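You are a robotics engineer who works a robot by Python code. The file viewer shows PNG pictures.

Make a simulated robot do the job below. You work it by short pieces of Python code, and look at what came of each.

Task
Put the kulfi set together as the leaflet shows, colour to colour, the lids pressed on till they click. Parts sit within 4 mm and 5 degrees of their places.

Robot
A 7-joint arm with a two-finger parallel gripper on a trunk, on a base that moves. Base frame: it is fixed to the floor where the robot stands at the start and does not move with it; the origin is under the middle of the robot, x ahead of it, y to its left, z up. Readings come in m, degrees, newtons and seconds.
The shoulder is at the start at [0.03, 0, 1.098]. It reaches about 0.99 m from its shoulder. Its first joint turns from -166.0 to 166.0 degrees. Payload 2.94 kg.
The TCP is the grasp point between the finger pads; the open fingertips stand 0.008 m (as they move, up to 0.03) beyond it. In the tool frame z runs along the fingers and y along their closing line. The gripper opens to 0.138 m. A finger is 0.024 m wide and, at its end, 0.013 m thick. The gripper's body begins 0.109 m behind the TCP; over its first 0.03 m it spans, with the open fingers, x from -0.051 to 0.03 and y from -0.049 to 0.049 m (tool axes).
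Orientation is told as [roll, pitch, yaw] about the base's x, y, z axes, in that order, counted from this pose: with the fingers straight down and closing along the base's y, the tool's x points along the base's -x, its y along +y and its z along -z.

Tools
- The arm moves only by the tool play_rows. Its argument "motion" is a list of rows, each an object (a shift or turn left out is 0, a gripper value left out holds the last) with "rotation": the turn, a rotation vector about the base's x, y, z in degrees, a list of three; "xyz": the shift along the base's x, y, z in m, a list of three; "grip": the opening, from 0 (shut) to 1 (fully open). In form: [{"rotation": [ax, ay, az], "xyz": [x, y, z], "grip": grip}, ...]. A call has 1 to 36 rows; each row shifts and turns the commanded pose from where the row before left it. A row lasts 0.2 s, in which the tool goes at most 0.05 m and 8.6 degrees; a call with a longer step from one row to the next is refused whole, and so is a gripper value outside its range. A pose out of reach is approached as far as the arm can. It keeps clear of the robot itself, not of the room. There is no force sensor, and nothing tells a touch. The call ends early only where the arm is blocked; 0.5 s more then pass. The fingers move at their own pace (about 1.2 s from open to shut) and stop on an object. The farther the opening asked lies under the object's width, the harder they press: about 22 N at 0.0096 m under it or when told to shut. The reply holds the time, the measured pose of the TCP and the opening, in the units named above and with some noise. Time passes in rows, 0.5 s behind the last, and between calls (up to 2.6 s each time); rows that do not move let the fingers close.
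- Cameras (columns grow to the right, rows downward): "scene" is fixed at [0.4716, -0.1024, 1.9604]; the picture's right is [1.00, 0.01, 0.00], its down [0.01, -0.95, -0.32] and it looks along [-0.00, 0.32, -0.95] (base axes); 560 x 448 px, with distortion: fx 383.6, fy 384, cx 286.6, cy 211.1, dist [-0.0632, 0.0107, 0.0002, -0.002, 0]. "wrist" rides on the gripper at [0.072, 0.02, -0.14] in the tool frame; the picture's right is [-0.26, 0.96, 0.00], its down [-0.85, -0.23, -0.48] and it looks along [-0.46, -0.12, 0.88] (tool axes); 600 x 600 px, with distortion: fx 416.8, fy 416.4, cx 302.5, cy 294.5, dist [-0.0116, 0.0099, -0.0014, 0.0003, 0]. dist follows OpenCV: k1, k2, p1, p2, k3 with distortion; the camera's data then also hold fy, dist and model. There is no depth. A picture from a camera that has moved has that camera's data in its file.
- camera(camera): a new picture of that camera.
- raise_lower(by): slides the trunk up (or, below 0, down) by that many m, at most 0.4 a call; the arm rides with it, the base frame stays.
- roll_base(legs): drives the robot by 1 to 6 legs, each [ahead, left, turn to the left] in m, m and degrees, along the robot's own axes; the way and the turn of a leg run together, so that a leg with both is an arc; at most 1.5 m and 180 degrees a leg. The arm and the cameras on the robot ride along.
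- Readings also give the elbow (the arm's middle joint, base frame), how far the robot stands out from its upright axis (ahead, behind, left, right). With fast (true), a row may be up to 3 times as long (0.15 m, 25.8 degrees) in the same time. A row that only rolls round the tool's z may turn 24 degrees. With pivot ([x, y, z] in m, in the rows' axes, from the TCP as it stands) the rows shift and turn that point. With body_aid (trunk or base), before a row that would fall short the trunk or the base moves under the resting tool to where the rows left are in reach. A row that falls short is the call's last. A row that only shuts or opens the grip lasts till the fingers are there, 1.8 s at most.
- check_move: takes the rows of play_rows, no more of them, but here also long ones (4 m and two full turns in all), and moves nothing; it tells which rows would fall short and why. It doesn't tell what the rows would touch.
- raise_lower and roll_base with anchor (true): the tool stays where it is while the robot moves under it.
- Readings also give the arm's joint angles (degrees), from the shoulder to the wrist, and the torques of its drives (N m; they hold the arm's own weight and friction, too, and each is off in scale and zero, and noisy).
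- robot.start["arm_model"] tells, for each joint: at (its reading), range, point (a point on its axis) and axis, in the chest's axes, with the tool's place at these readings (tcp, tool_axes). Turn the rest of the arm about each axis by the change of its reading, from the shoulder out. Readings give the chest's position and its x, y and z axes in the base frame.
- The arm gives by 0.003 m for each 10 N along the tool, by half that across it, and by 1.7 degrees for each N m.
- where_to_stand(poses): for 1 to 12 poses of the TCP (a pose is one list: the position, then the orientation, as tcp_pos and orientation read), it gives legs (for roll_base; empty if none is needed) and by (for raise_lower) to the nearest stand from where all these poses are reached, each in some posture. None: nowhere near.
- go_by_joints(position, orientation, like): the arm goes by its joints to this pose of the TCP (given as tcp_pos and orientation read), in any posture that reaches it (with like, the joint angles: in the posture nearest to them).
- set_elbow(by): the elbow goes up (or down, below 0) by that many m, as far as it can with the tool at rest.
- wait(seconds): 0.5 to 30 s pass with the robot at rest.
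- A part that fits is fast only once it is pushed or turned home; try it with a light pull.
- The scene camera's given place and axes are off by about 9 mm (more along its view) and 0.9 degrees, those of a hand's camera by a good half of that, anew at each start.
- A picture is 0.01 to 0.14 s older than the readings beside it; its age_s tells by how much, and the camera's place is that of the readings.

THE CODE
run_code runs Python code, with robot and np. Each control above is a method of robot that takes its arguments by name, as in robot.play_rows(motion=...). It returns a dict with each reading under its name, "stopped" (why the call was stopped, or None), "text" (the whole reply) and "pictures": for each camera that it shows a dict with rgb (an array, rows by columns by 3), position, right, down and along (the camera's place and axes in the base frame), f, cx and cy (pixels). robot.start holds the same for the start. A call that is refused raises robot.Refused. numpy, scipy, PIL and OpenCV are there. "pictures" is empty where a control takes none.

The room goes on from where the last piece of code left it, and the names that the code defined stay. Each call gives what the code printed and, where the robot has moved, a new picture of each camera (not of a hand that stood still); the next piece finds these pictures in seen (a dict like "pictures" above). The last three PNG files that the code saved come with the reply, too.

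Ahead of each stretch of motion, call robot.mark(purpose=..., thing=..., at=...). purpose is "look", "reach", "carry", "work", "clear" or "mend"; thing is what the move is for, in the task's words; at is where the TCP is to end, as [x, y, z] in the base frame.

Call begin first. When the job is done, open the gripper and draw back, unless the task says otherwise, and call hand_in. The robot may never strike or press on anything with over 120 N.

Request:
begin()

```text
The code runs in /workdir/runs/start0.
clock: 0.0
tcp_pos: [0.4604, -0.0974, 1.1197]
orientation: [0.0, -0.1, -0.1]
finger_gap: 0.1377
joint angles: [14.8, 9.8, 2.5, 94.8, -0.4, 75.4, -12.3]
joint torques: [1.03, -13.01, -0.29, -7.82, -0.16, 0.02, -0.03]
elbow: [0.1224, -0.0251, 1.4451]
trunk travel left (down, up): [-0.318, 0.135]
robot x, y, heading: [0.0008, 0.0022, -0.0]
stands out: [0.512, 0.283, 0.283, 0.283]
chest position: [-0.001, -0.0005, 1.098]
chest axes: [[1.0, 0.0, 0.0], [0.0, 1.0, 0.0], [0.0, 0.0, 1.0]]
at 0 s; pictures: scene, wrist
```

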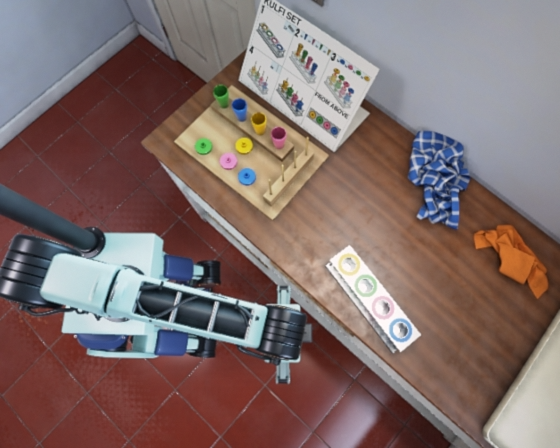

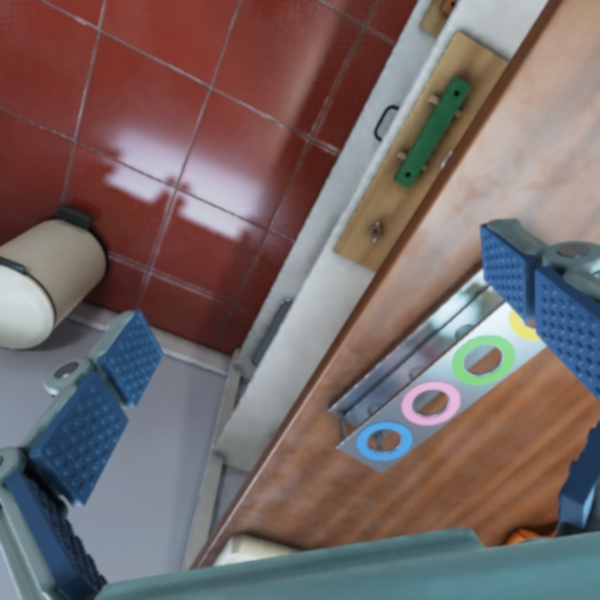

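```python
from PIL import Image
import cv2, json
print({k:(v if k!='pictures' else None) for k,v in robot.start.items()})
S=robot.start['pictures']
for k,v in S.items(): print(k,{a:b for a,b in v.items() if a!='rgb'})
im=Image.fromarray(S['scene']['rgb'])
im.crop((230,0,390,160)).resize((1120,1120),Image.LANCZOS).save('a.png')
im.crop((165,70,335,230)).resize((1190,1120),Image.LANCZOS).save('b.png')
im.crop((310,230,440,360)).resize((1040,1040),Image.LANCZOS).save('c.png')
```

```text
{'stopped': None, 'text': 'clock: 0.0\ntcp_pos: [0.4604, -0.0974, 1.1197]\norientation: [0.0, -0.1, -0.1]\nfinger_gap: 0.1377\njoint angles: [14.8, 9.8, 2.5, 94.8, -0.4, 75.4, -12.3]\njoint torques: [1.03, -13.01, -0.29, -7.82, -0.16, 0.02, -0.03]\nelbow: [0.1224, -0.0251, 1.4451]\ntrunk travel left (down, up): [-0.318, 0.135]\nrobot x, y, heading: [0.0008, 0.0022, -0.0]\nstands out: [0.512, 0.283, 0.283, 0.283]\nchest position: [-0.001, -0.0005, 1.098]\nchest axes: [[1.0, 0.0, 0.0], [0.0, 1.0, 0.0], [0.0, 0.0, 1.0]]', 'clock': 0.0, 'tcp_pos': [0.4604, -0.0974, 1.1197], 'orientation': [0.0, -0.1, -0.1], 'finger_gap': 0.1377, 'joint angles': [14.8, 9.8, 2.5, 94.8, -0.4, 75.4, -12.3], 'joint torques': [1.03, -13.01, -0.29, -7.82, -0.16, 0.02, -0.03], 'elbow': [0.1224, -0.0251, 1.4451], 'trunk travel left (down, up)': [-0.318, 0.135], 'robot x, y, heading': [0.0008, 0.0022, -0.0], 'stands out': [0.512, 0.283, 0.283, 0.283], 'chest position': [-0.001, -0.0005, 1.098], 'chest axes': [[1.0, 0.0, 0.0], [0.0, 1.0, 0.0], [0.0, 0.0, 1.0]], 'pictures': None, 'arm_model': {'at': [14.83, 9.79, 2.5, 94.84, -0.44, 75.38, -12.26], 'range': [[-164.0, 164.0], [-84.0, 118.0], [-147.0, 147.0], [2.0, 147.0], [-164.0, 164.0], [-115.0, 115.0], [-172.0, 172.0]], 'point': [[0.03, 0.0, -0.14], [0.03, 0.0, 0.0], [0.0478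, -0.0047, 0.1064], [0.1221, -0.0228, 0.349], [0.2364, -0.048, 0.3538], [0.4614, -0.0969, 0.2937], [0.4614, -0.0969, 0.2237]], 'axis': [[0.0, 0.0, -1.0], [0.256, 0.9667, 0.0], [0.1643, -0.0435, 0.9854], [0.2143, 0.9767, 0.0074], [0.9456, -0.2055, -0.2523], [0.2124, 0.9772, 0.0], [0.0001, 0.0, -1.0]], 'slides': [False, False, False, False, False, False, False], 'tcp': [0.4614, -0.0969, 0.0217], 'tool_axes': [[-1.0, 0.0001, -0.0001], [0.0001, 1.0, 0.0], [0.0001, 0.0, -1.0]]}}
scene {'position': array([ 0.4716, -0.1024,  1.9604]), 'right': array([0.9999, 0.0132, 0.    ]), 'down': array([ 0.0125, -0.9476, -0.3191]), 'along': array([-0.0042,  0.319 , -0.9477]), 'f': 383.6, 'cx': 286.6, 'cy': 211.1, 'fy': 384.0, 'dist': array([-0.0632,  0.0107,  0.0002, -0.002 ,  0.    ]), 'model': 'radial', 'age_s': 0.101}
wrist {'position': array([ 0.3902, -0.0782,  1.2591]), 'right': array([ 0.263 ,  0.9648, -0.    ]), 'down': array([ 0.8484, -0.2312,  0.4762]), 'along': array([ 0.4594, -0.1253, -0.8794]), 'f': 416.8, 'cx': 302.5, 'cy': 294.5, 'fy': 416.4, 'dist': array([-0.0116,  0.0099, -0.0014,  0.0003,  0.    ]), 'model': 'radial', 'age_s': 0.031}
at 0 s; pictures: a.png, b.png, c.png
```

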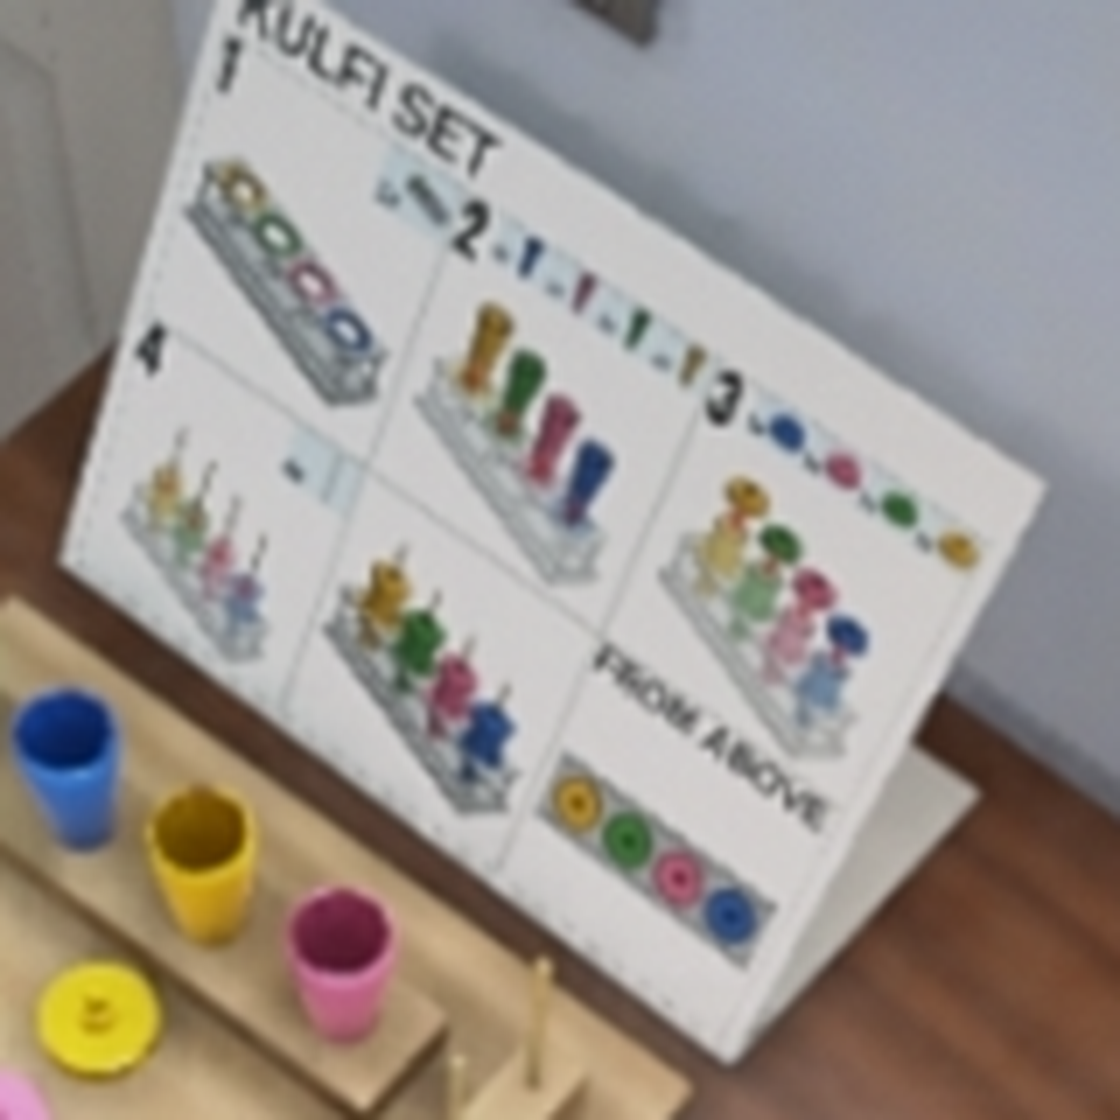

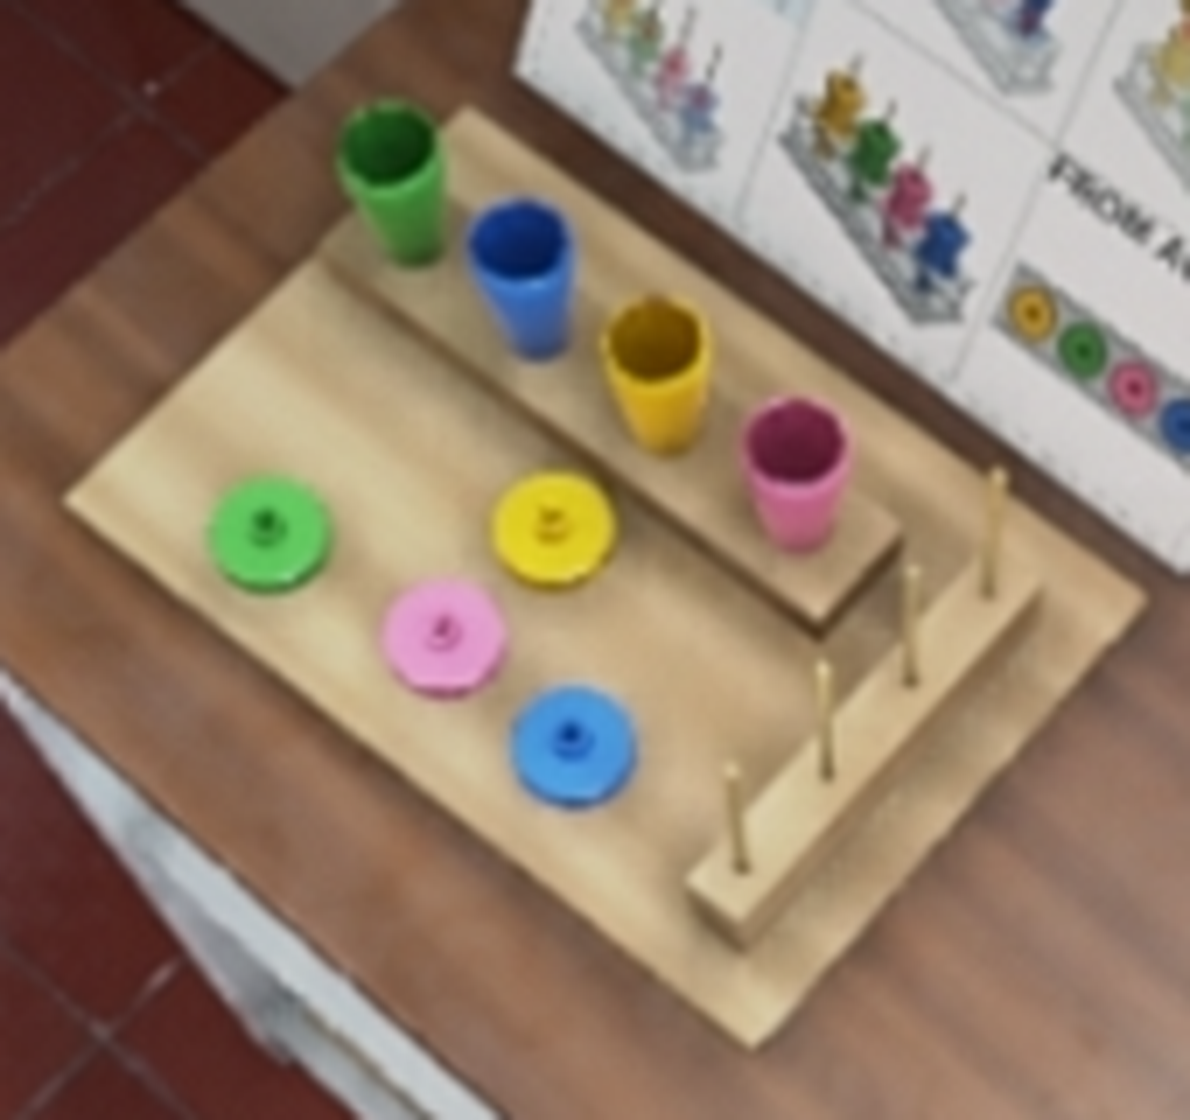

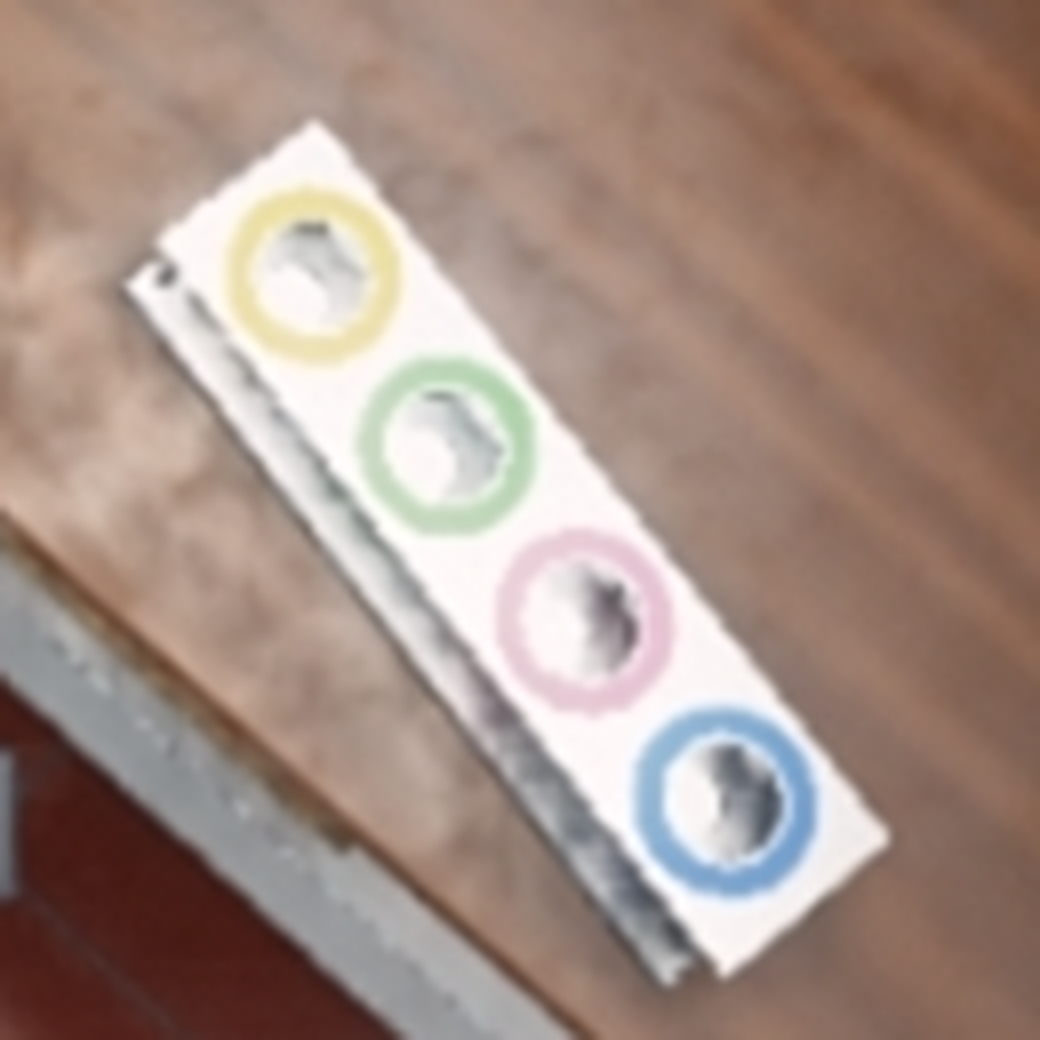

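```python
from scipy.spatial.transform import Rotation as Rot
from scipy.optimize import least_squares
def grab(cam,n=8):
    acc=[];ps=[];r=None
    for i in range(n):
        r=robot.camera(camera=cam); p=r['pictures'][cam]
        acc.append(p['rgb'].astype(np.float32)); ps.append(r)
    p=dict(p); p['img']=np.mean(acc,0); p['rgb']=np.clip(p['img']+.5,0,255).astype(np.uint8)
    p['reads']=[{k:v for k,v in x.items() if k not in('pictures','text')} for x in ps]
    p['cams']=[{k:v for k,v in x['pictures'][cam].items() if k!='rgb'} for x in ps]
    return p
s0=grab('scene',16); w0=grab('wrist',8)
print(s0['reads'][0]); print(s0['reads'][-1])
for c in w0['cams']: print(c['position'],c['along'])
def Kof(p): return np.array([[p['f'],0,p['cx']],[0,p['fy'],p['cy']],[0,0,1.]])
def Rof(p): return np.array([p['right'],p['down'],p['along']]).T
def ray(p,uv):
    uv=np.array(uv,float).reshape(-1,1,2)
    n=cv2.undistortPoints(uv,Kof(p),np.array(p['dist'])).reshape(-1,2)
    d=np.c_[n,np.ones(len(n))]@Rof(p).T
    return d/np.linalg.norm(d,axis=1,keepdims=True)
def onz(p,uv,z):
    d=ray(p,uv); t=(z-p['position'][2])/d[:,2]
    return p['position']+d*t[:,None]
def proj(p,X):
    X=np.array(X,float).reshape(-1,3); Xc=(X-p['position'])@Rof(p)
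    x=Xc[:,0]/Xc[:,2]; y=Xc[:,1]/Xc[:,2]; k1,k2,p1,p2,k3=p['dist']; r2=x*x+y*y
    f=1+k1*r2+k2*r2**2+k3*r2**3
    xd=x*f+2*p1*x*y+p2*(r2+2*x*x); yd=y*f+p1*(r2+2*y*y)+2*p2*x*y
    return np.c_[p['f']*xd+p['cx'],p['fy']*yd+p['cy']]
def tri(obs):
    A=np.zeros((3,3));b=np.zeros(3);ds=[]
    for p,uv in obs:
        d=ray(p,uv)[0];M=np.eye(3)-np.outer(d,d);A+=M;b+=M@p['position'];ds.append((M,p['position']))
    X=np.linalg.solve(A,b)
    return X,[round(float(np.linalg.norm(M@(X-o))),4) for M,o in ds]
def crop(p,box,sc,name,grid=0):
    a=p['rgb'] if isinstance(p,dict) else p
    x0,y0,x1,y1=box
    im=cv2.resize(a[y0:y1,x0:x1],None,fx=sc,fy=sc,interpolation=cv2.INTER_CUBIC)
    if grid:
        for x in range((x0//grid+1)*grid,x1,grid):
            X=int((x-x0+.5)*sc); cv2.line(im,(X,0),(X,10),(255,255,0),1); cv2.putText(im,str(x),(X+2,22),0,.4,(255,255,0),1)
        for y in range((y0//grid+1)*grid,y1,grid):
            Y=int((y-y0+.5)*sc); cv2.line(im,(0,Y),(10,Y),(255,255,0),1); cv2.putText(im,str(y),(12,Y+4),0,.4,(255,255,0),1)
    Image.fromarray(im).save(name)
crop(w0,(310,250,570,490),4,'a.png',20)
crop(s0,(230,0,390,160),7,'b.png')
crop(s0,(0,0,560,448),2,'c.png',50)
```

```text
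{'stopped': None, 'taken': ''}
{'stopped': None, 'taken': ''}
[ 0.3902 -0.0782  1.2591] [ 0.4594 -0.1253 -0.8794]
[ 0.3902 -0.0782  1.2591] [ 0.4594 -0.1253 -0.8794]
[ 0.3902 -0.0782  1.2591] [ 0.4594 -0.1253 -0.8794]
[ 0.3902 -0.0782  1.2591] [ 0.4594 -0.1253 -0.8794]
[ 0.3902 -0.0782  1.2591] [ 0.4594 -0.1253 -0.8794]
[ 0.3902 -0.0782  1.2591] [ 0.4594 -0.1253 -0.8794]
[ 0.3902 -0.0782  1.2591] [ 0.4594 -0.1253 -0.8794]
[ 0.3902 -0.0782  1.2591] [ 0.4594 -0.1253 -0.8794]
at 0 s; pictures: a.png, b.png, c.png
```

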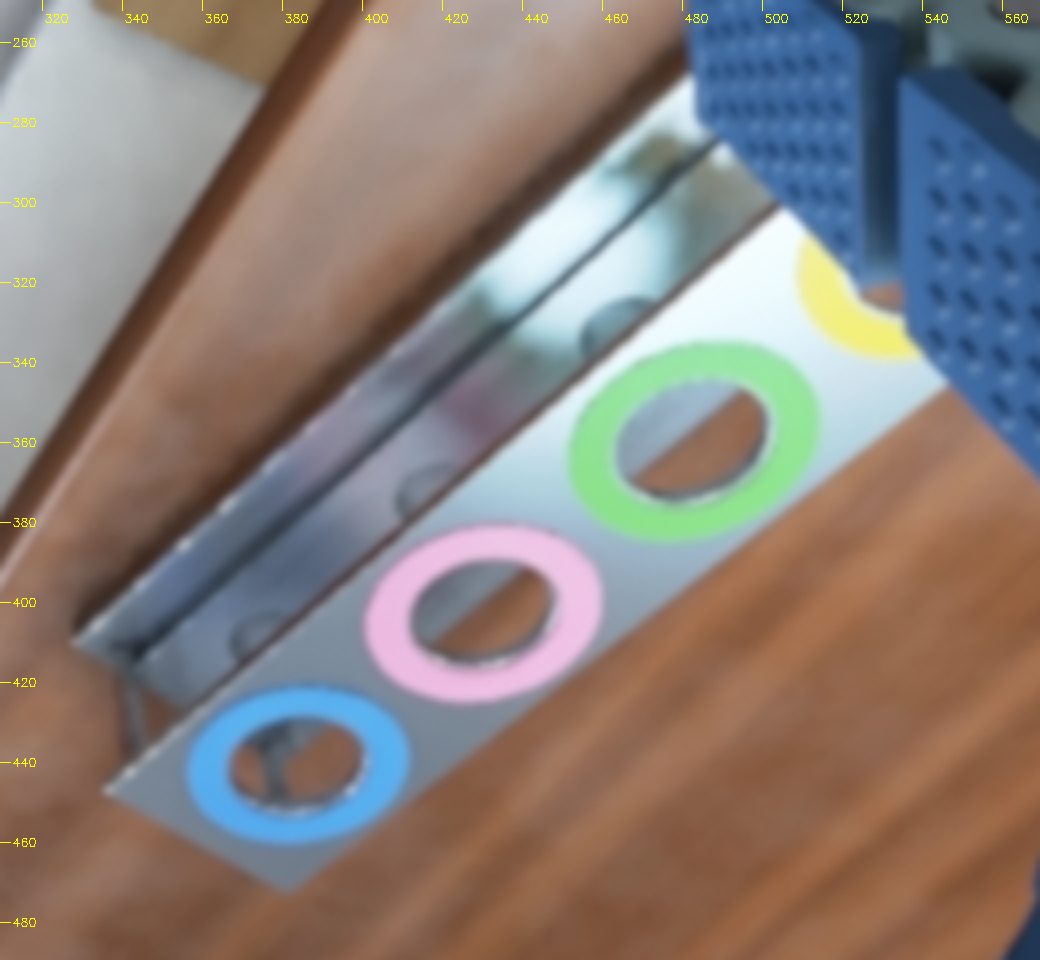

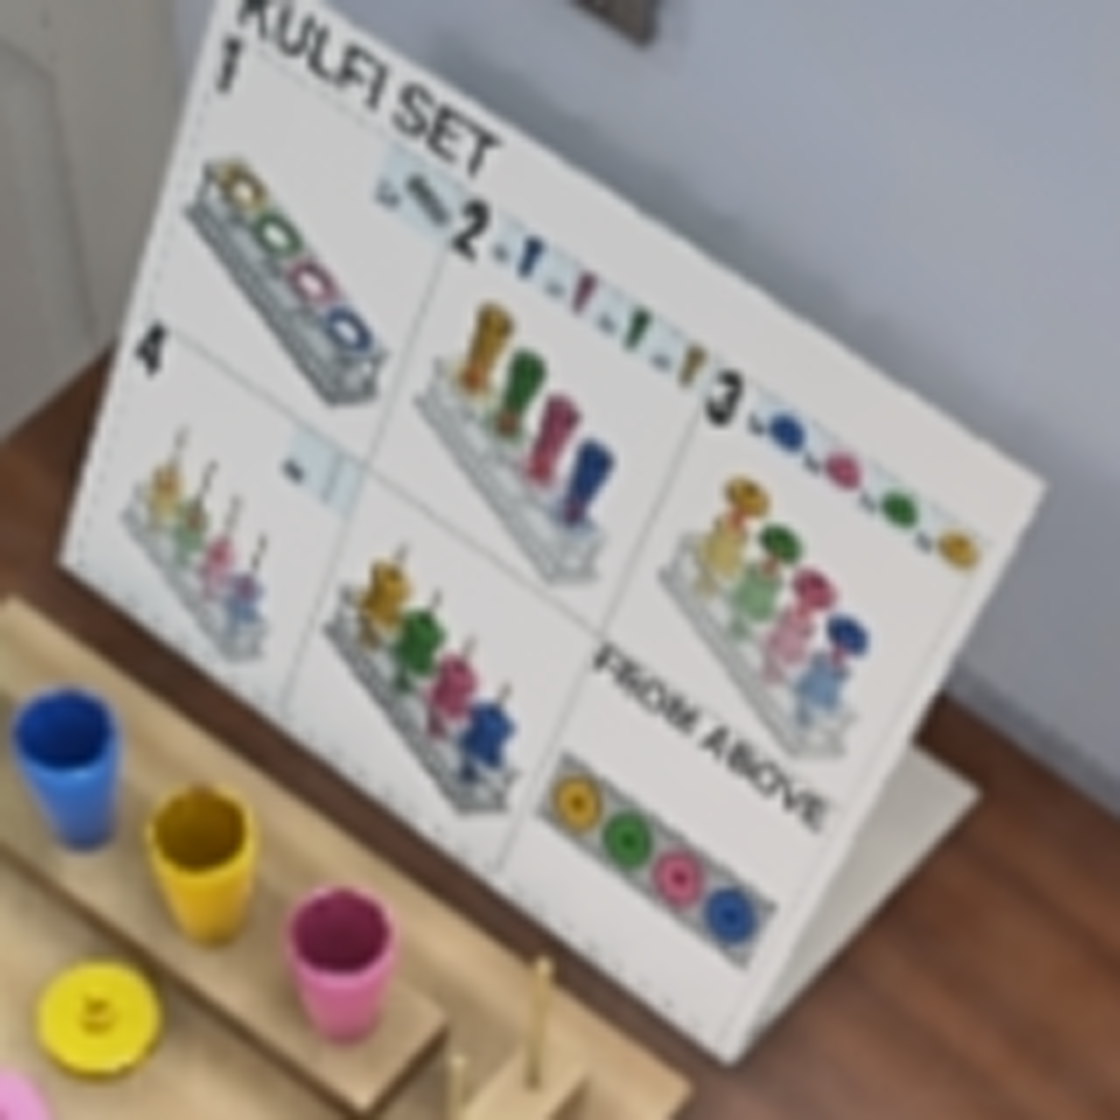

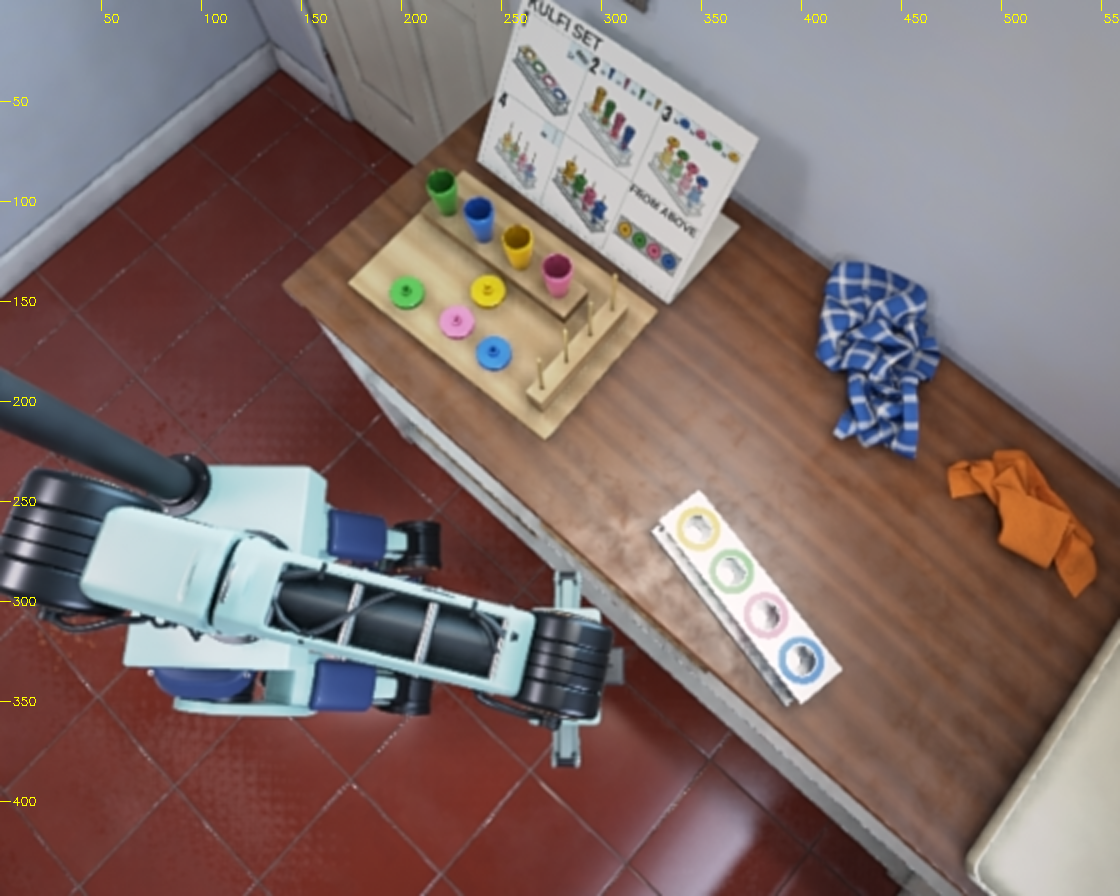

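```python
ws={'G':(483,360),'P':(430,402.5),'B':(384,440.5)}
ss={'Y':(348.7,264),'G':(365.4,285.3),'P':(382.6,307.2),'B':(400.3,329.7)}
for k in ws: print(k,tri([(s0,ss[k]),(w0,ws[k])]))
print('corner top',tri([(s0,(400,351.7)),(w0,(335.5,447))]))
print('corner top2',tri([(s0,(420.7,334)),(w0,(381.5,472.5))]))
print('corner base',tri([(s0,(393.5,352.8)),(w0,(327.5,410))]))
```

```text
G (array([0.68304652, 0.03360648, 0.92511771]), [0.0052, 0.0052])
P (array([ 0.72505429, -0.02422287,  0.92640679]), [0.0054, 0.0054])
B (array([ 0.7671503 , -0.08127534,  0.92800973]), [0.0051, 0.0051])
corner top (array([ 0.76149641, -0.13567356,  0.92979298]), [0.0051, 0.0051])
corner top2 (array([ 0.82018977, -0.09269357,  0.9273827 ]), [0.0058, 0.0058])
corner base (array([ 0.75951337, -0.14068025,  0.87248211]), [0.0058, 0.0058])
at 0 s; pictures: none, as the robot has not moved
```

```python
np.set_printoptions(precision=4,suppress=True,linewidth=150)
def B(x,y): return (165+(x+.5)/7-.5,70+(y+.5)/7-.5)
zt=0.865
print('counter',onz(s0,[(141,143),(300,297),(450,428),(375,107),(560,240),(245,52)],zt))
print('tray',onz(s0,[B(63,497),B(468,103),B(1148,597),B(752,1050)],zt+.005))
print('lids',onz(s0,[B(269,532),B(445,635),B(553,527),B(573,745)],zt+.015))
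print('lid dia',np.linalg.norm(np.diff(onz(s0,[B(510,745),B(637,745)],zt+.015),axis=0)))
print('block',onz(s0,[B(320,245),B(820,612),B(902,525)],zt+.03))
for z in (0.95,0.96,0.97,0.98): print(z,'rims',onz(s0,[B(390,148),B(520,244),B(655,343),B(795,443)],z), np.linalg.norm(np.diff(onz(s0,[B(742,443),B(850,443)],z),axis=0)))
print('mould base',onz(s0,[B(414,240),B(539,333),B(667,428),B(798,525)],zt+.03))
print('stickbase',onz(s0,[B(742,870),B(826,775),B(910,683),B(989,596)],zt+.035))
for z in (0.97,0.98,0.99):print(z,'sticktop',onz(s0,[B(731,768),B(822,665),B(912,570),B(999,474)],z))
print('leaflet',onz(s0,[(238.5,80),(334,151.5),(369.5,113)],zt))
for z in (1.05,1.1,1.15): print(z,onz(s0,[(379,69)],z))
crop(s0,(165,70,335,230),7,'a.png',10)
```

```text
counter [[-0.0072  0.4925  0.865 ]
 [ 0.5079  0.0124  0.865 ]
 [ 0.9008 -0.3228  0.865 ]
 [ 0.7583  0.6377  0.865 ]
 [ 1.3007  0.1848  0.865 ]
 [ 0.3118  0.8593  0.865 ]]
tray [[0.1001 0.4992 0.87  ]
 [0.2733 0.7172 0.87  ]
 [0.5971 0.4539 0.87  ]
 [0.4237 0.2375 0.87  ]]
lids [[0.1994 0.4765 0.88  ]
 [0.2825 0.4258 0.88  ]
 [0.3279 0.4803 0.88  ]
 [0.3421 0.3732 0.88  ]]
lid dia 0.05571213816232485
block [[0.2139 0.6186 0.895 ]
 [0.4496 0.4317 0.895 ]
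 [0.4854 0.4752 0.895 ]]
0.95 rims [[0.2544 0.6326 0.95  ]
 [0.3155 0.5826 0.95  ]
 [0.3769 0.5328 0.95  ]
 [0.4387 0.4842 0.95  ]] 0.04616660983413488
0.96 rims [[0.2566 0.6253 0.96  ]
 [0.3171 0.5758 0.96  ]
 [0.3779 0.5265 0.96  ]
 [0.439  0.4783 0.96  ]] 0.04570969564337737
0.97 rims [[0.2587 0.618  0.97  ]
 [0.3186 0.569  0.97  ]
 [0.3788 0.5202 0.97  ]
 [0.4393 0.4725 0.97  ]] 0.04525278145261991
0.98 rims [[0.2609 0.6108 0.98  ]
 [0.3201 0.5622 0.98  ]
 [0.3797 0.5139 0.98  ]
 [0.4396 0.4667 0.98  ]] 0.044795867261862465
mould base [[0.2575 0.6216 0.895 ]
 [0.3184 0.5721 0.895 ]
 [0.3789 0.5231 0.895 ]
 [0.439  0.4746 0.895 ]]
stickbase [[0.4187 0.3077 0.9   ]
 [0.4536 0.3518 0.9   ]
 [0.4893 0.3956 0.9   ]
 [0.5237 0.438  0.9   ]]
0.97 sticktop [[0.4166 0.3243 0.97  ]
 [0.4523 0.3702 0.97  ]
 [0.4886 0.4138 0.97  ]
 [0.5247 0.4591 0.97  ]]
0.98 sticktop [[0.4172 0.32   0.98  ]
 [0.4525 0.3654 0.98  ]
 [0.4885 0.4086 0.98  ]
 [0.5242 0.4534 0.98  ]]
0.99 sticktop [[0.4178 0.3157 0.99  ]
 [0.4527 0.3607 0.99  ]
 [0.4883 0.4034 0.99  ]
 [0.5237 0.4477 0.99  ]]
leaflet [[0.2956 0.7388 0.865 ]
 [0.6154 0.4687 0.865 ]
 [0.7382 0.6139 0.865 ]]
1.05 [[0.7307 0.6427 1.05  ]]
1.1 [[0.7165 0.6018 1.1   ]]
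1.15 [[0.7022 0.5609 1.15  ]]
at 0 s; pictures: a.png
```

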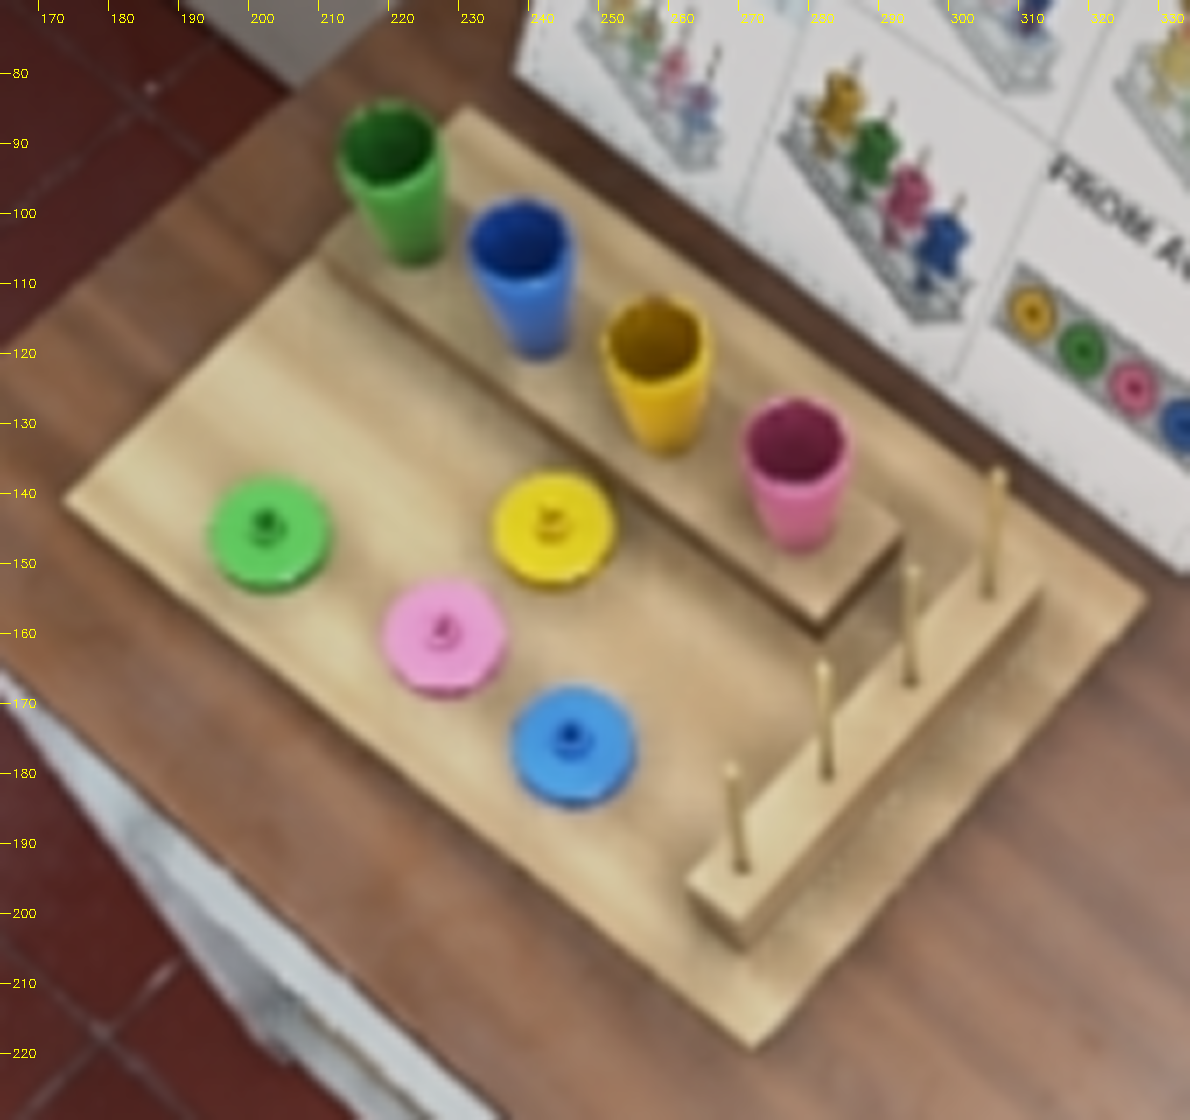

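```python
print('edge wrist',onz(w0,[(553,10),(400,240),(200,555)],0.865))
print('edge scene',onz(s0,[(141,143),(300,297),(450,428)],0.865))
print('wheels',onz(s0,[(220,263),(220,283),(214,356),(87,355),(62,332),(160,235)],0.08))
poses=[[0.257,0.62,0.96,0,0,-39],[0.257,0.62,1.08,0,0,-39],[0.767,-0.081,0.96,0,0,-54],[0.767,-0.081,1.14,0,0,-54],[0.2,0.476,0.90,0,0,-39],[0.524,0.438,1.12,0,0,-39]]
r=robot.where_to_stand(poses=poses); print(r['text'])
for sx,sy in [(0,0),(0.06,-0.04),(0.08,-0.05),(0.09,-0.04),(0.1,-0.07)]:
    print((sx,sy),[round(float(np.linalg.norm(np.array(p[:3])+[0,0,.272]-[0.03+sx,sy,1.22])),3) for p in poses])
m=robot.start['arm_model'];P=np.array(m['point'])
print(np.linalg.norm(P[3]-P[1]),np.linalg.norm(P[5]-P[3]))
```

```text
edge wrist [[ 0.4028  0.1222  0.865 ]
 [ 0.5618 -0.0235  0.865 ]
 [ 1.0214 -0.4246  0.865 ]]
edge scene [[-0.0072  0.4925  0.865 ]
 [ 0.5079  0.0124  0.865 ]
 [ 0.9008 -0.3228  0.865 ]]
wheels [[ 0.1368  0.255   0.08  ]
 [ 0.1433  0.1564  0.08  ]
 [ 0.137  -0.1811  0.08  ]
 [-0.4615 -0.1927  0.08  ]
 [-0.6011 -0.0928  0.08  ]
 [-0.1795  0.3938  0.08  ]]
legs: None
by: None
(0, 0) [0.66, 0.673, 0.742, 0.766, 0.508, 0.682]
(0.06, -0.04) [0.681, 0.693, 0.678, 0.705, 0.53, 0.668]
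(0.08, -0.05) [0.686, 0.699, 0.658, 0.685, 0.536, 0.663]
(0.09, -0.04) [0.674, 0.687, 0.648, 0.676, 0.524, 0.649]
(0.1, -0.07) [0.702, 0.714, 0.637, 0.665, 0.553, 0.665]
0.3616673195078593 0.35167227641655235
at 0 s; pictures: scene, wrist
```

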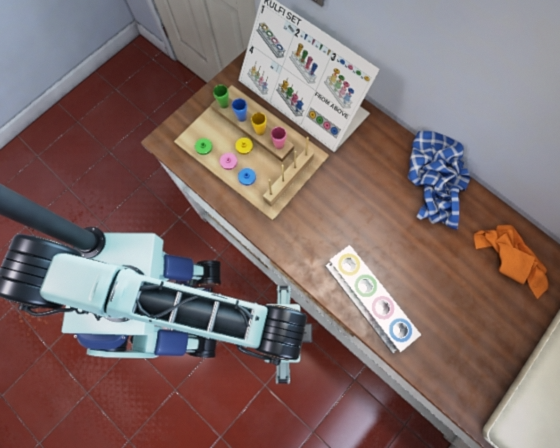

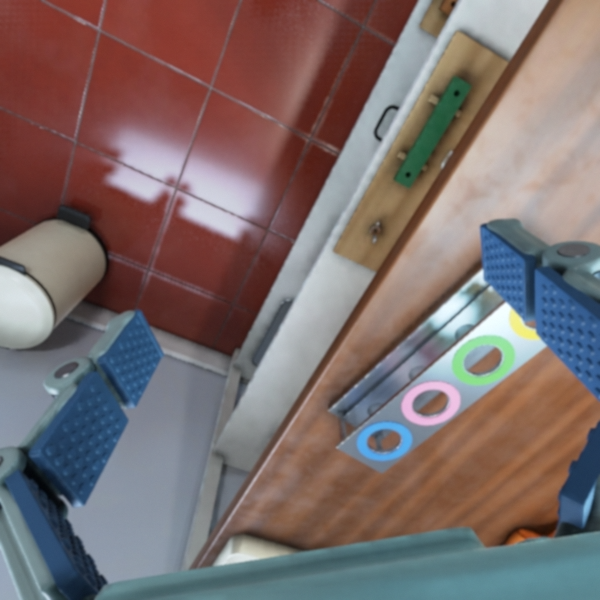

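```python
R0=np.diag([-1.,1,-1])
def Rtool(o): return Rot.from_euler('xyz',o,degrees=True).as_matrix()@R0
cur=np.array(robot.start['tcp_pos'])
def emu(seq,shift):
    rows=[];p=cur.copy();yw=0
    for x,y,z,w in seq:
        q=np.array([x,y,z])-shift
        rows.append({'xyz':(q-p).tolist(),'rotation':[0,0,w-yw]});p=q;yw=w
    return robot.check_move(motion=rows)['text']
sh=np.array([0.09,-0.04,0.13])
print(emu([(0.4,0.3,1.12,-20),(0.257,0.62,1.05,-39),(0.257,0.62,0.96,-39),(0.257,0.62,1.08,-39),(0.4,0.3,1.12,-45),(0.767,-0.081,1.14,-54),(0.767,-0.081,0.96,-54)],sh))
print(emu([(0.4,0.3,1.12,20),(0.257,0.62,1.05,51),(0.257,0.62,0.96,51),(0.257,0.62,1.08,51),(0.4,0.3,1.12,45),(0.767,-0.081,1.14,36),(0.767,-0.081,0.96,36)],sh))
print(emu([(0.4,0.3,1.12,-20),(0.2,0.476,1.0,-39),(0.2,0.476,0.90,-39),(0.3,0.4,1.12,-39),(0.524,0.438,1.12,-39),(0.524,0.438,1.0,-39)],sh))
```

```text
every row is in reach
every row is in reach
every row is in reach
at 0 s; pictures: scene, wrist
```

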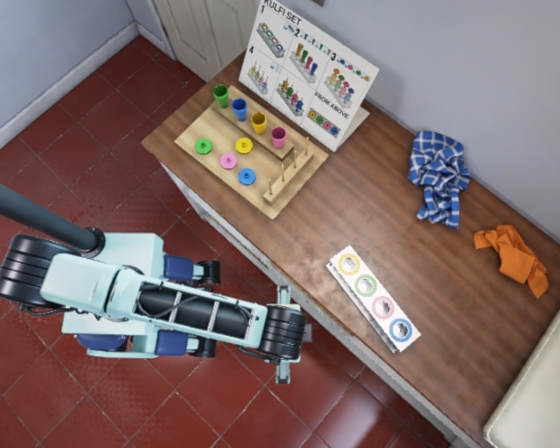

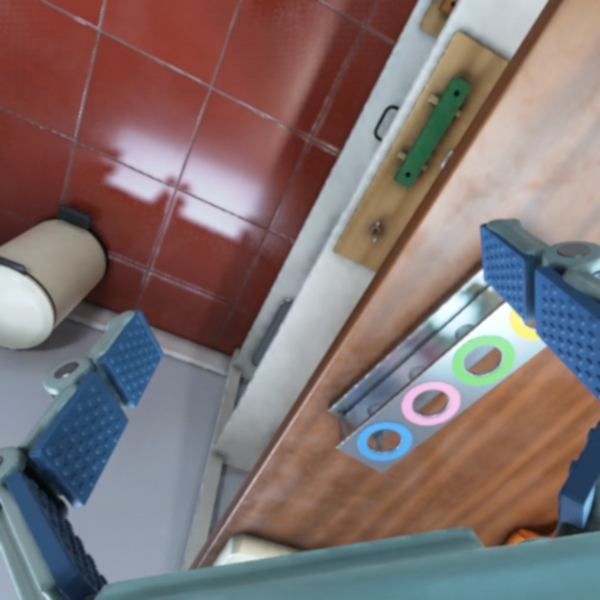

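```python
LOG=[]
def snap(tag,n=4,scene=False):
    p=grab('wrist',n); p['tag']=tag; p['rd']={k:v for k,v in LAST.items() if k not in('pictures','text')}
    del p['reads'],p['cams']
    if scene: p['scene']=grab('scene',n)
    LOG.append(p); return p
LAST=robot.start
w0['tag']='start'; w0['rd']={k:v for k,v in LAST.items() if k not in('pictures','text')}; LOG.append(w0)
robot.mark(purpose='reach',thing='kulfi moulds (stand where tray and stand are both in reach)',at=[0.55,-0.137,1.23])
LAST=robot.roll_base(legs=[[0.09,-0.04,0]]); print(LAST['text'])
w1=snap('base',6,True)
LAST=robot.raise_lower(by=0.11); print(LAST['text'])
w2=snap('trunk',6,True)
print(w2['scene']['position'],w2['scene']['along'])
Image.fromarray(w1['rgb']).save('a.png')
```

```text
clock: 1.3
tcp_pos: [0.5509, -0.1376, 1.1193]
orientation: [0.0, -0.1, -0.1]
finger_gap: 0.1377
joint angles: [14.8, 9.8, 2.5, 94.8, -0.4, 75.4, -12.3]
joint torques: [0.32, -14.15, -0.31, -7.83, -0.23, -0.02, -0.02]
elbow: [0.2108, -0.0623, 1.447]
trunk travel left (down, up): [-0.318, 0.135]
robot x, y, heading: [0.0853, -0.0421, 0.0]
stands out: [0.513, 0.283, 0.283, 0.283]
chest position: [0.088, -0.0398, 1.0994]
chest axes: [[1.0, 0.0, -0.0002], [0.0, 1.0, 0.0001], [0.0002, -0.0001, 1.0]]
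clock: 3.2
tcp_pos: [0.5505, -0.1376, 1.2305]
orientation: [0.0, -0.1, -0.1]
finger_gap: 0.1377
joint angles: [14.6, 9.8, 2.2, 94.9, -0.4, 75.4, -12.3]
joint torques: [0.52, -13.67, -0.15, -8.28, -0.11, 0.05, -0.04]
elbow: [0.2128, -0.0651, 1.5557]
trunk travel left (down, up): [-0.428, 0.025]
robot x, y, heading: [0.0857, -0.0423, 0.0]
stands out: [0.512, 0.283, 0.283, 0.283]
chest position: [0.0894, -0.041, 1.2084]
chest axes: [[1.0, 0.0, 0.0], [0.0, 1.0, 0.0], [0.0, 0.0, 1.0]]
[ 0.4716 -0.1024  1.9604] [-0.0042  0.319  -0.9477]
at 3 s; pictures: scene, wrist, a.png
```

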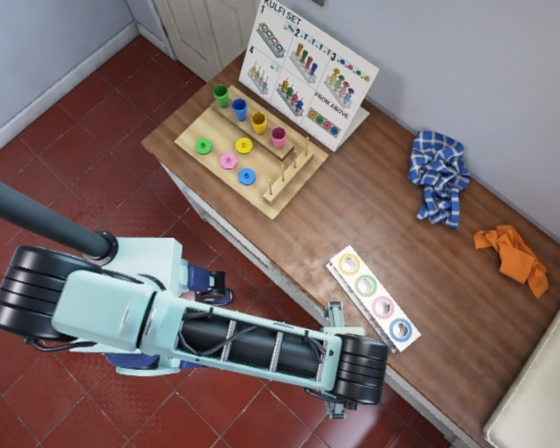

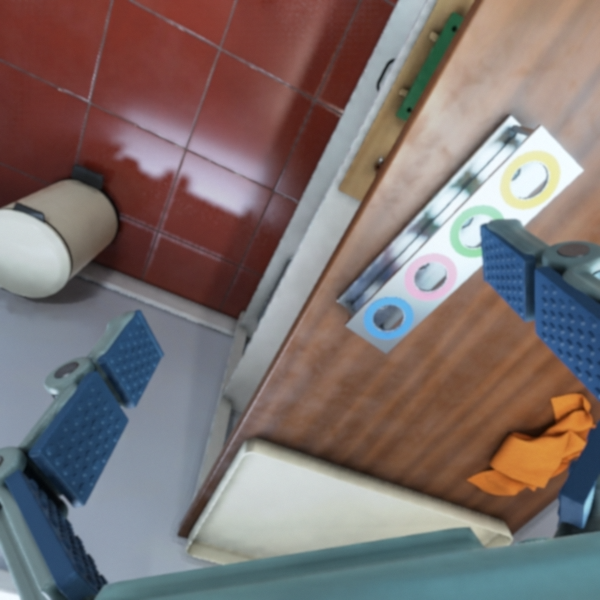

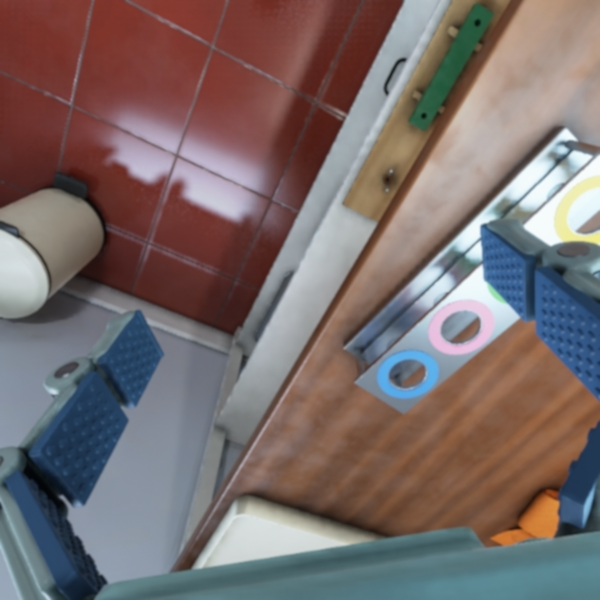

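```python
CMD={'p':np.array([0.5505,-0.1376,1.2305]),'R':Rtool([0,0,0]),'g':1.0}
GMAX=0.138
from scipy.spatial.transform import Slerp
def plan(wps,yaw=None,gap=None,vmax=0.042,acc=0.014,blend=0.04,R=None,rspan=(0,1),gspan=(0,1),vend=None):
    pts=[CMD['p']]+[np.array(w,float) for w in wps]
    dense=[pts[0]]
    for i in range(1,len(pts)-1):
        a,b,c=pts[i-1],pts[i],pts[i+1]
        bl=blend[i-1] if hasattr(blend,'__len__') else blend
        l1=np.linalg.norm(b-a);l2=np.linalg.norm(c-b)
        r1=min(bl,l1*(0.9 if i==1 else .5));r2=min(bl,l2*(0.9 if i==len(pts)-2 else .5))
        A=b+(a-b)/l1*r1;C=b+(c-b)/l2*r2
        for t in np.linspace(0,1,12): dense.append((1-t)**2*A+2*t*(1-t)*b+t*t*C)
    dense.append(pts[-1]);dense=np.array(dense)
    s=np.r_[0,np.cumsum(np.linalg.norm(np.diff(dense,axis=0),axis=1))];L=s[-1]
    R1=R if R is not None else (CMD['R'] if yaw is None else Rtool([0,0,yaw]))
    rv=Rot.from_matrix(R1@CMD['R'].T).as_rotvec(degrees=True)
    ae=acc if vend is None else vend
    for n in range(1,80):
        k=np.arange(n); v=np.minimum(vmax,np.minimum(acc*(k+1),ae*(n-k)))
        if v.sum()<L-1e-9: continue
        u=np.r_[0,np.cumsum(v)/v.sum()]
        fr=np.clip((u-rspan[0])/(rspan[1]-rspan[0]),0,1)
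        if np.max(np.diff(fr))*np.linalg.norm(rv)<=8.0: break
    P=np.array([np.interp(u*L,s,dense[:,j]) for j in range(3)]).T
    g1=CMD['g'] if gap is None else min(1,gap/GMAX)
    fg=np.clip((u-gspan[0])/(gspan[1]-gspan[0]),0,1)
    rows=[]
    for i in range(n):
        row={'xyz':(P[i+1]-P[i]).tolist(),'rotation':(rv*(fr[i+1]-fr[i])).tolist()}
        if gap is not None: row['grip']=float(CMD['g']+(g1-CMD['g'])*fg[i+1])
        rows.append(row)
    return rows,{'p':pts[-1],'R':R1,'g':g1}
def brief(r):
    print('t',r['clock'],'tcp',r['tcp_pos'],'ori',r['orientation'],'gap',r['finger_gap'],'err mm',np.round((np.array(r['tcp_pos'])-CMD['p'])*1000,1),'stopped',r['stopped'])
    print('   q',r['joint angles'],'tq',r['joint torques'],'chest',r['chest position'])
def run(rows,new):
    global LAST
    assert len(rows)<=36,len(rows)
    LAST=robot.play_rows(motion=rows); CMD.update(new); brief(LAST)
    if LAST['stopped']: print(LAST['text']); raise RuntimeError('stopped')
    return LAST
def go(wps,check=True,**k):
    rows,new=plan(wps,**k)
    if check:
        t=robot.check_move(motion=rows)['text']
        if 'every row is in reach' not in t: print(t); raise RuntimeError('reach')
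    return run(rows,new)
robot.mark(purpose='reach',thing='blue mould',at=[0.318,0.57,0.975])
go([(0.34,0.36,1.19)],yaw=51)
w3=snap('way1',8)
print(LAST['text'])
Image.fromarray(cv2.resize(w3['rgb'][::-1,::-1],None,fx=2,fy=2,interpolation=cv2.INTER_CUBIC)).save('a.png')
```

```text
t 6.8 tcp [0.3421, 0.3617, 1.1891] ori [0.0, -0.1, 51.2] gap 0.1377 err mm [ 2.1  1.7 -0.9] stopped None
   q [-30.1, 16.6, 37.9, 96.4, -10.7, 70.6, 19.3] tq [0.24, -12.18, 1.2, -8.05, -0.27, 0.11, 0.01] chest [0.0894, -0.0411, 1.2084]
clock: 6.8
tcp_pos: [0.3421, 0.3617, 1.1891]
orientation: [0.0, -0.1, 51.2]
finger_gap: 0.1377
joint angles: [-30.1, 16.6, 37.9, 96.4, -10.7, 70.6, 19.3]
joint torques: [0.24, -12.18, 1.2, -8.05, -0.27, 0.11, 0.01]
elbow: [0.2191, 0.0408, 1.5466]
joints allow a turn about the tool's z of: [160.0, -230.0]
trunk travel left (down, up): [-0.428, 0.025]
robot x, y, heading: [0.0857, -0.0423, 0.0]
stands out: [0.328, 0.283, 0.466, 0.283]
chest position: [0.0894, -0.0411, 1.2084]
chest axes: [[1.0, 0.0, 0.0001], [0.0, 1.0, 0.0], [-0.0001, 0.0, 1.0]]
at 7 s; pictures: scene, wrist, a.png
```

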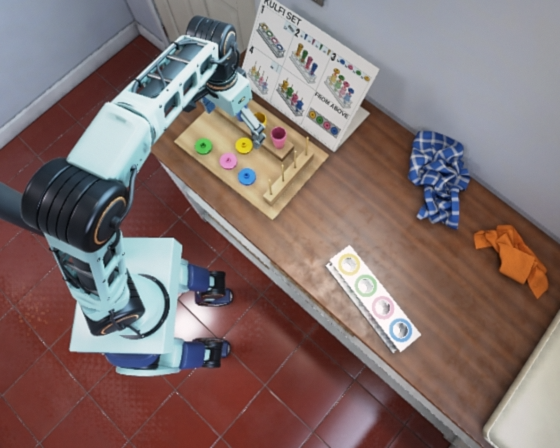

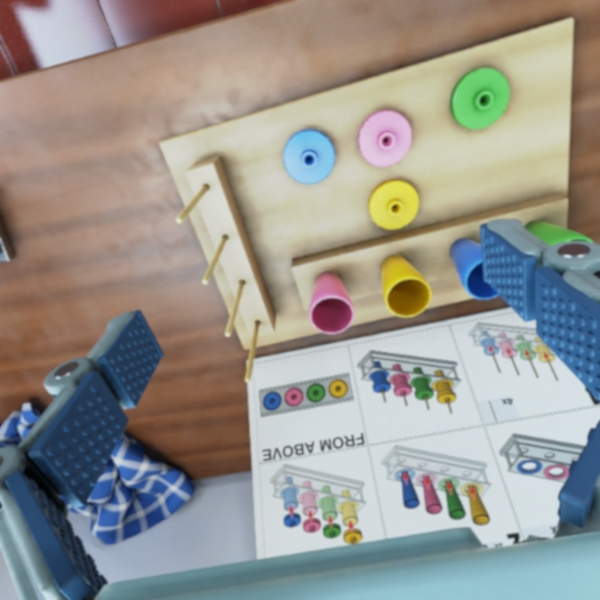

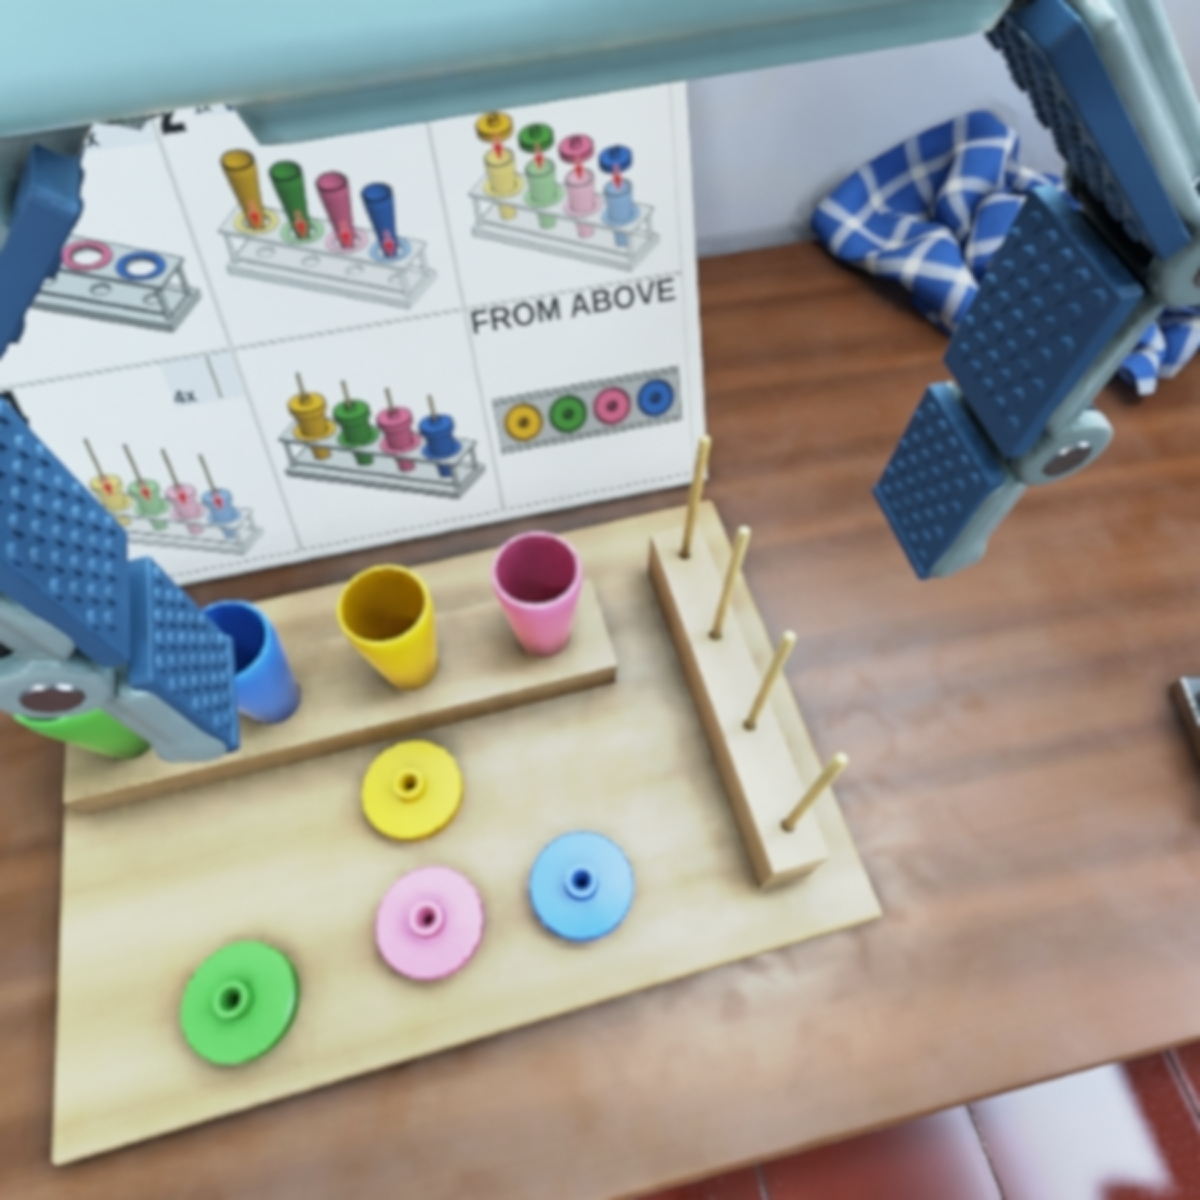

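```python
crop(w3,(280,230,520,350),5,'a.png',20)
crop(w3,(270,55,520,240),5,'b.png',20)
Image.fromarray(cv2.resize(w3['rgb'][320:560,250:570][::-1,::-1],None,fx=4,fy=4,interpolation=cv2.INTER_CUBIC)).save('c.png')
```

```text
at 7 s; pictures: a.png, b.png, c.png
```

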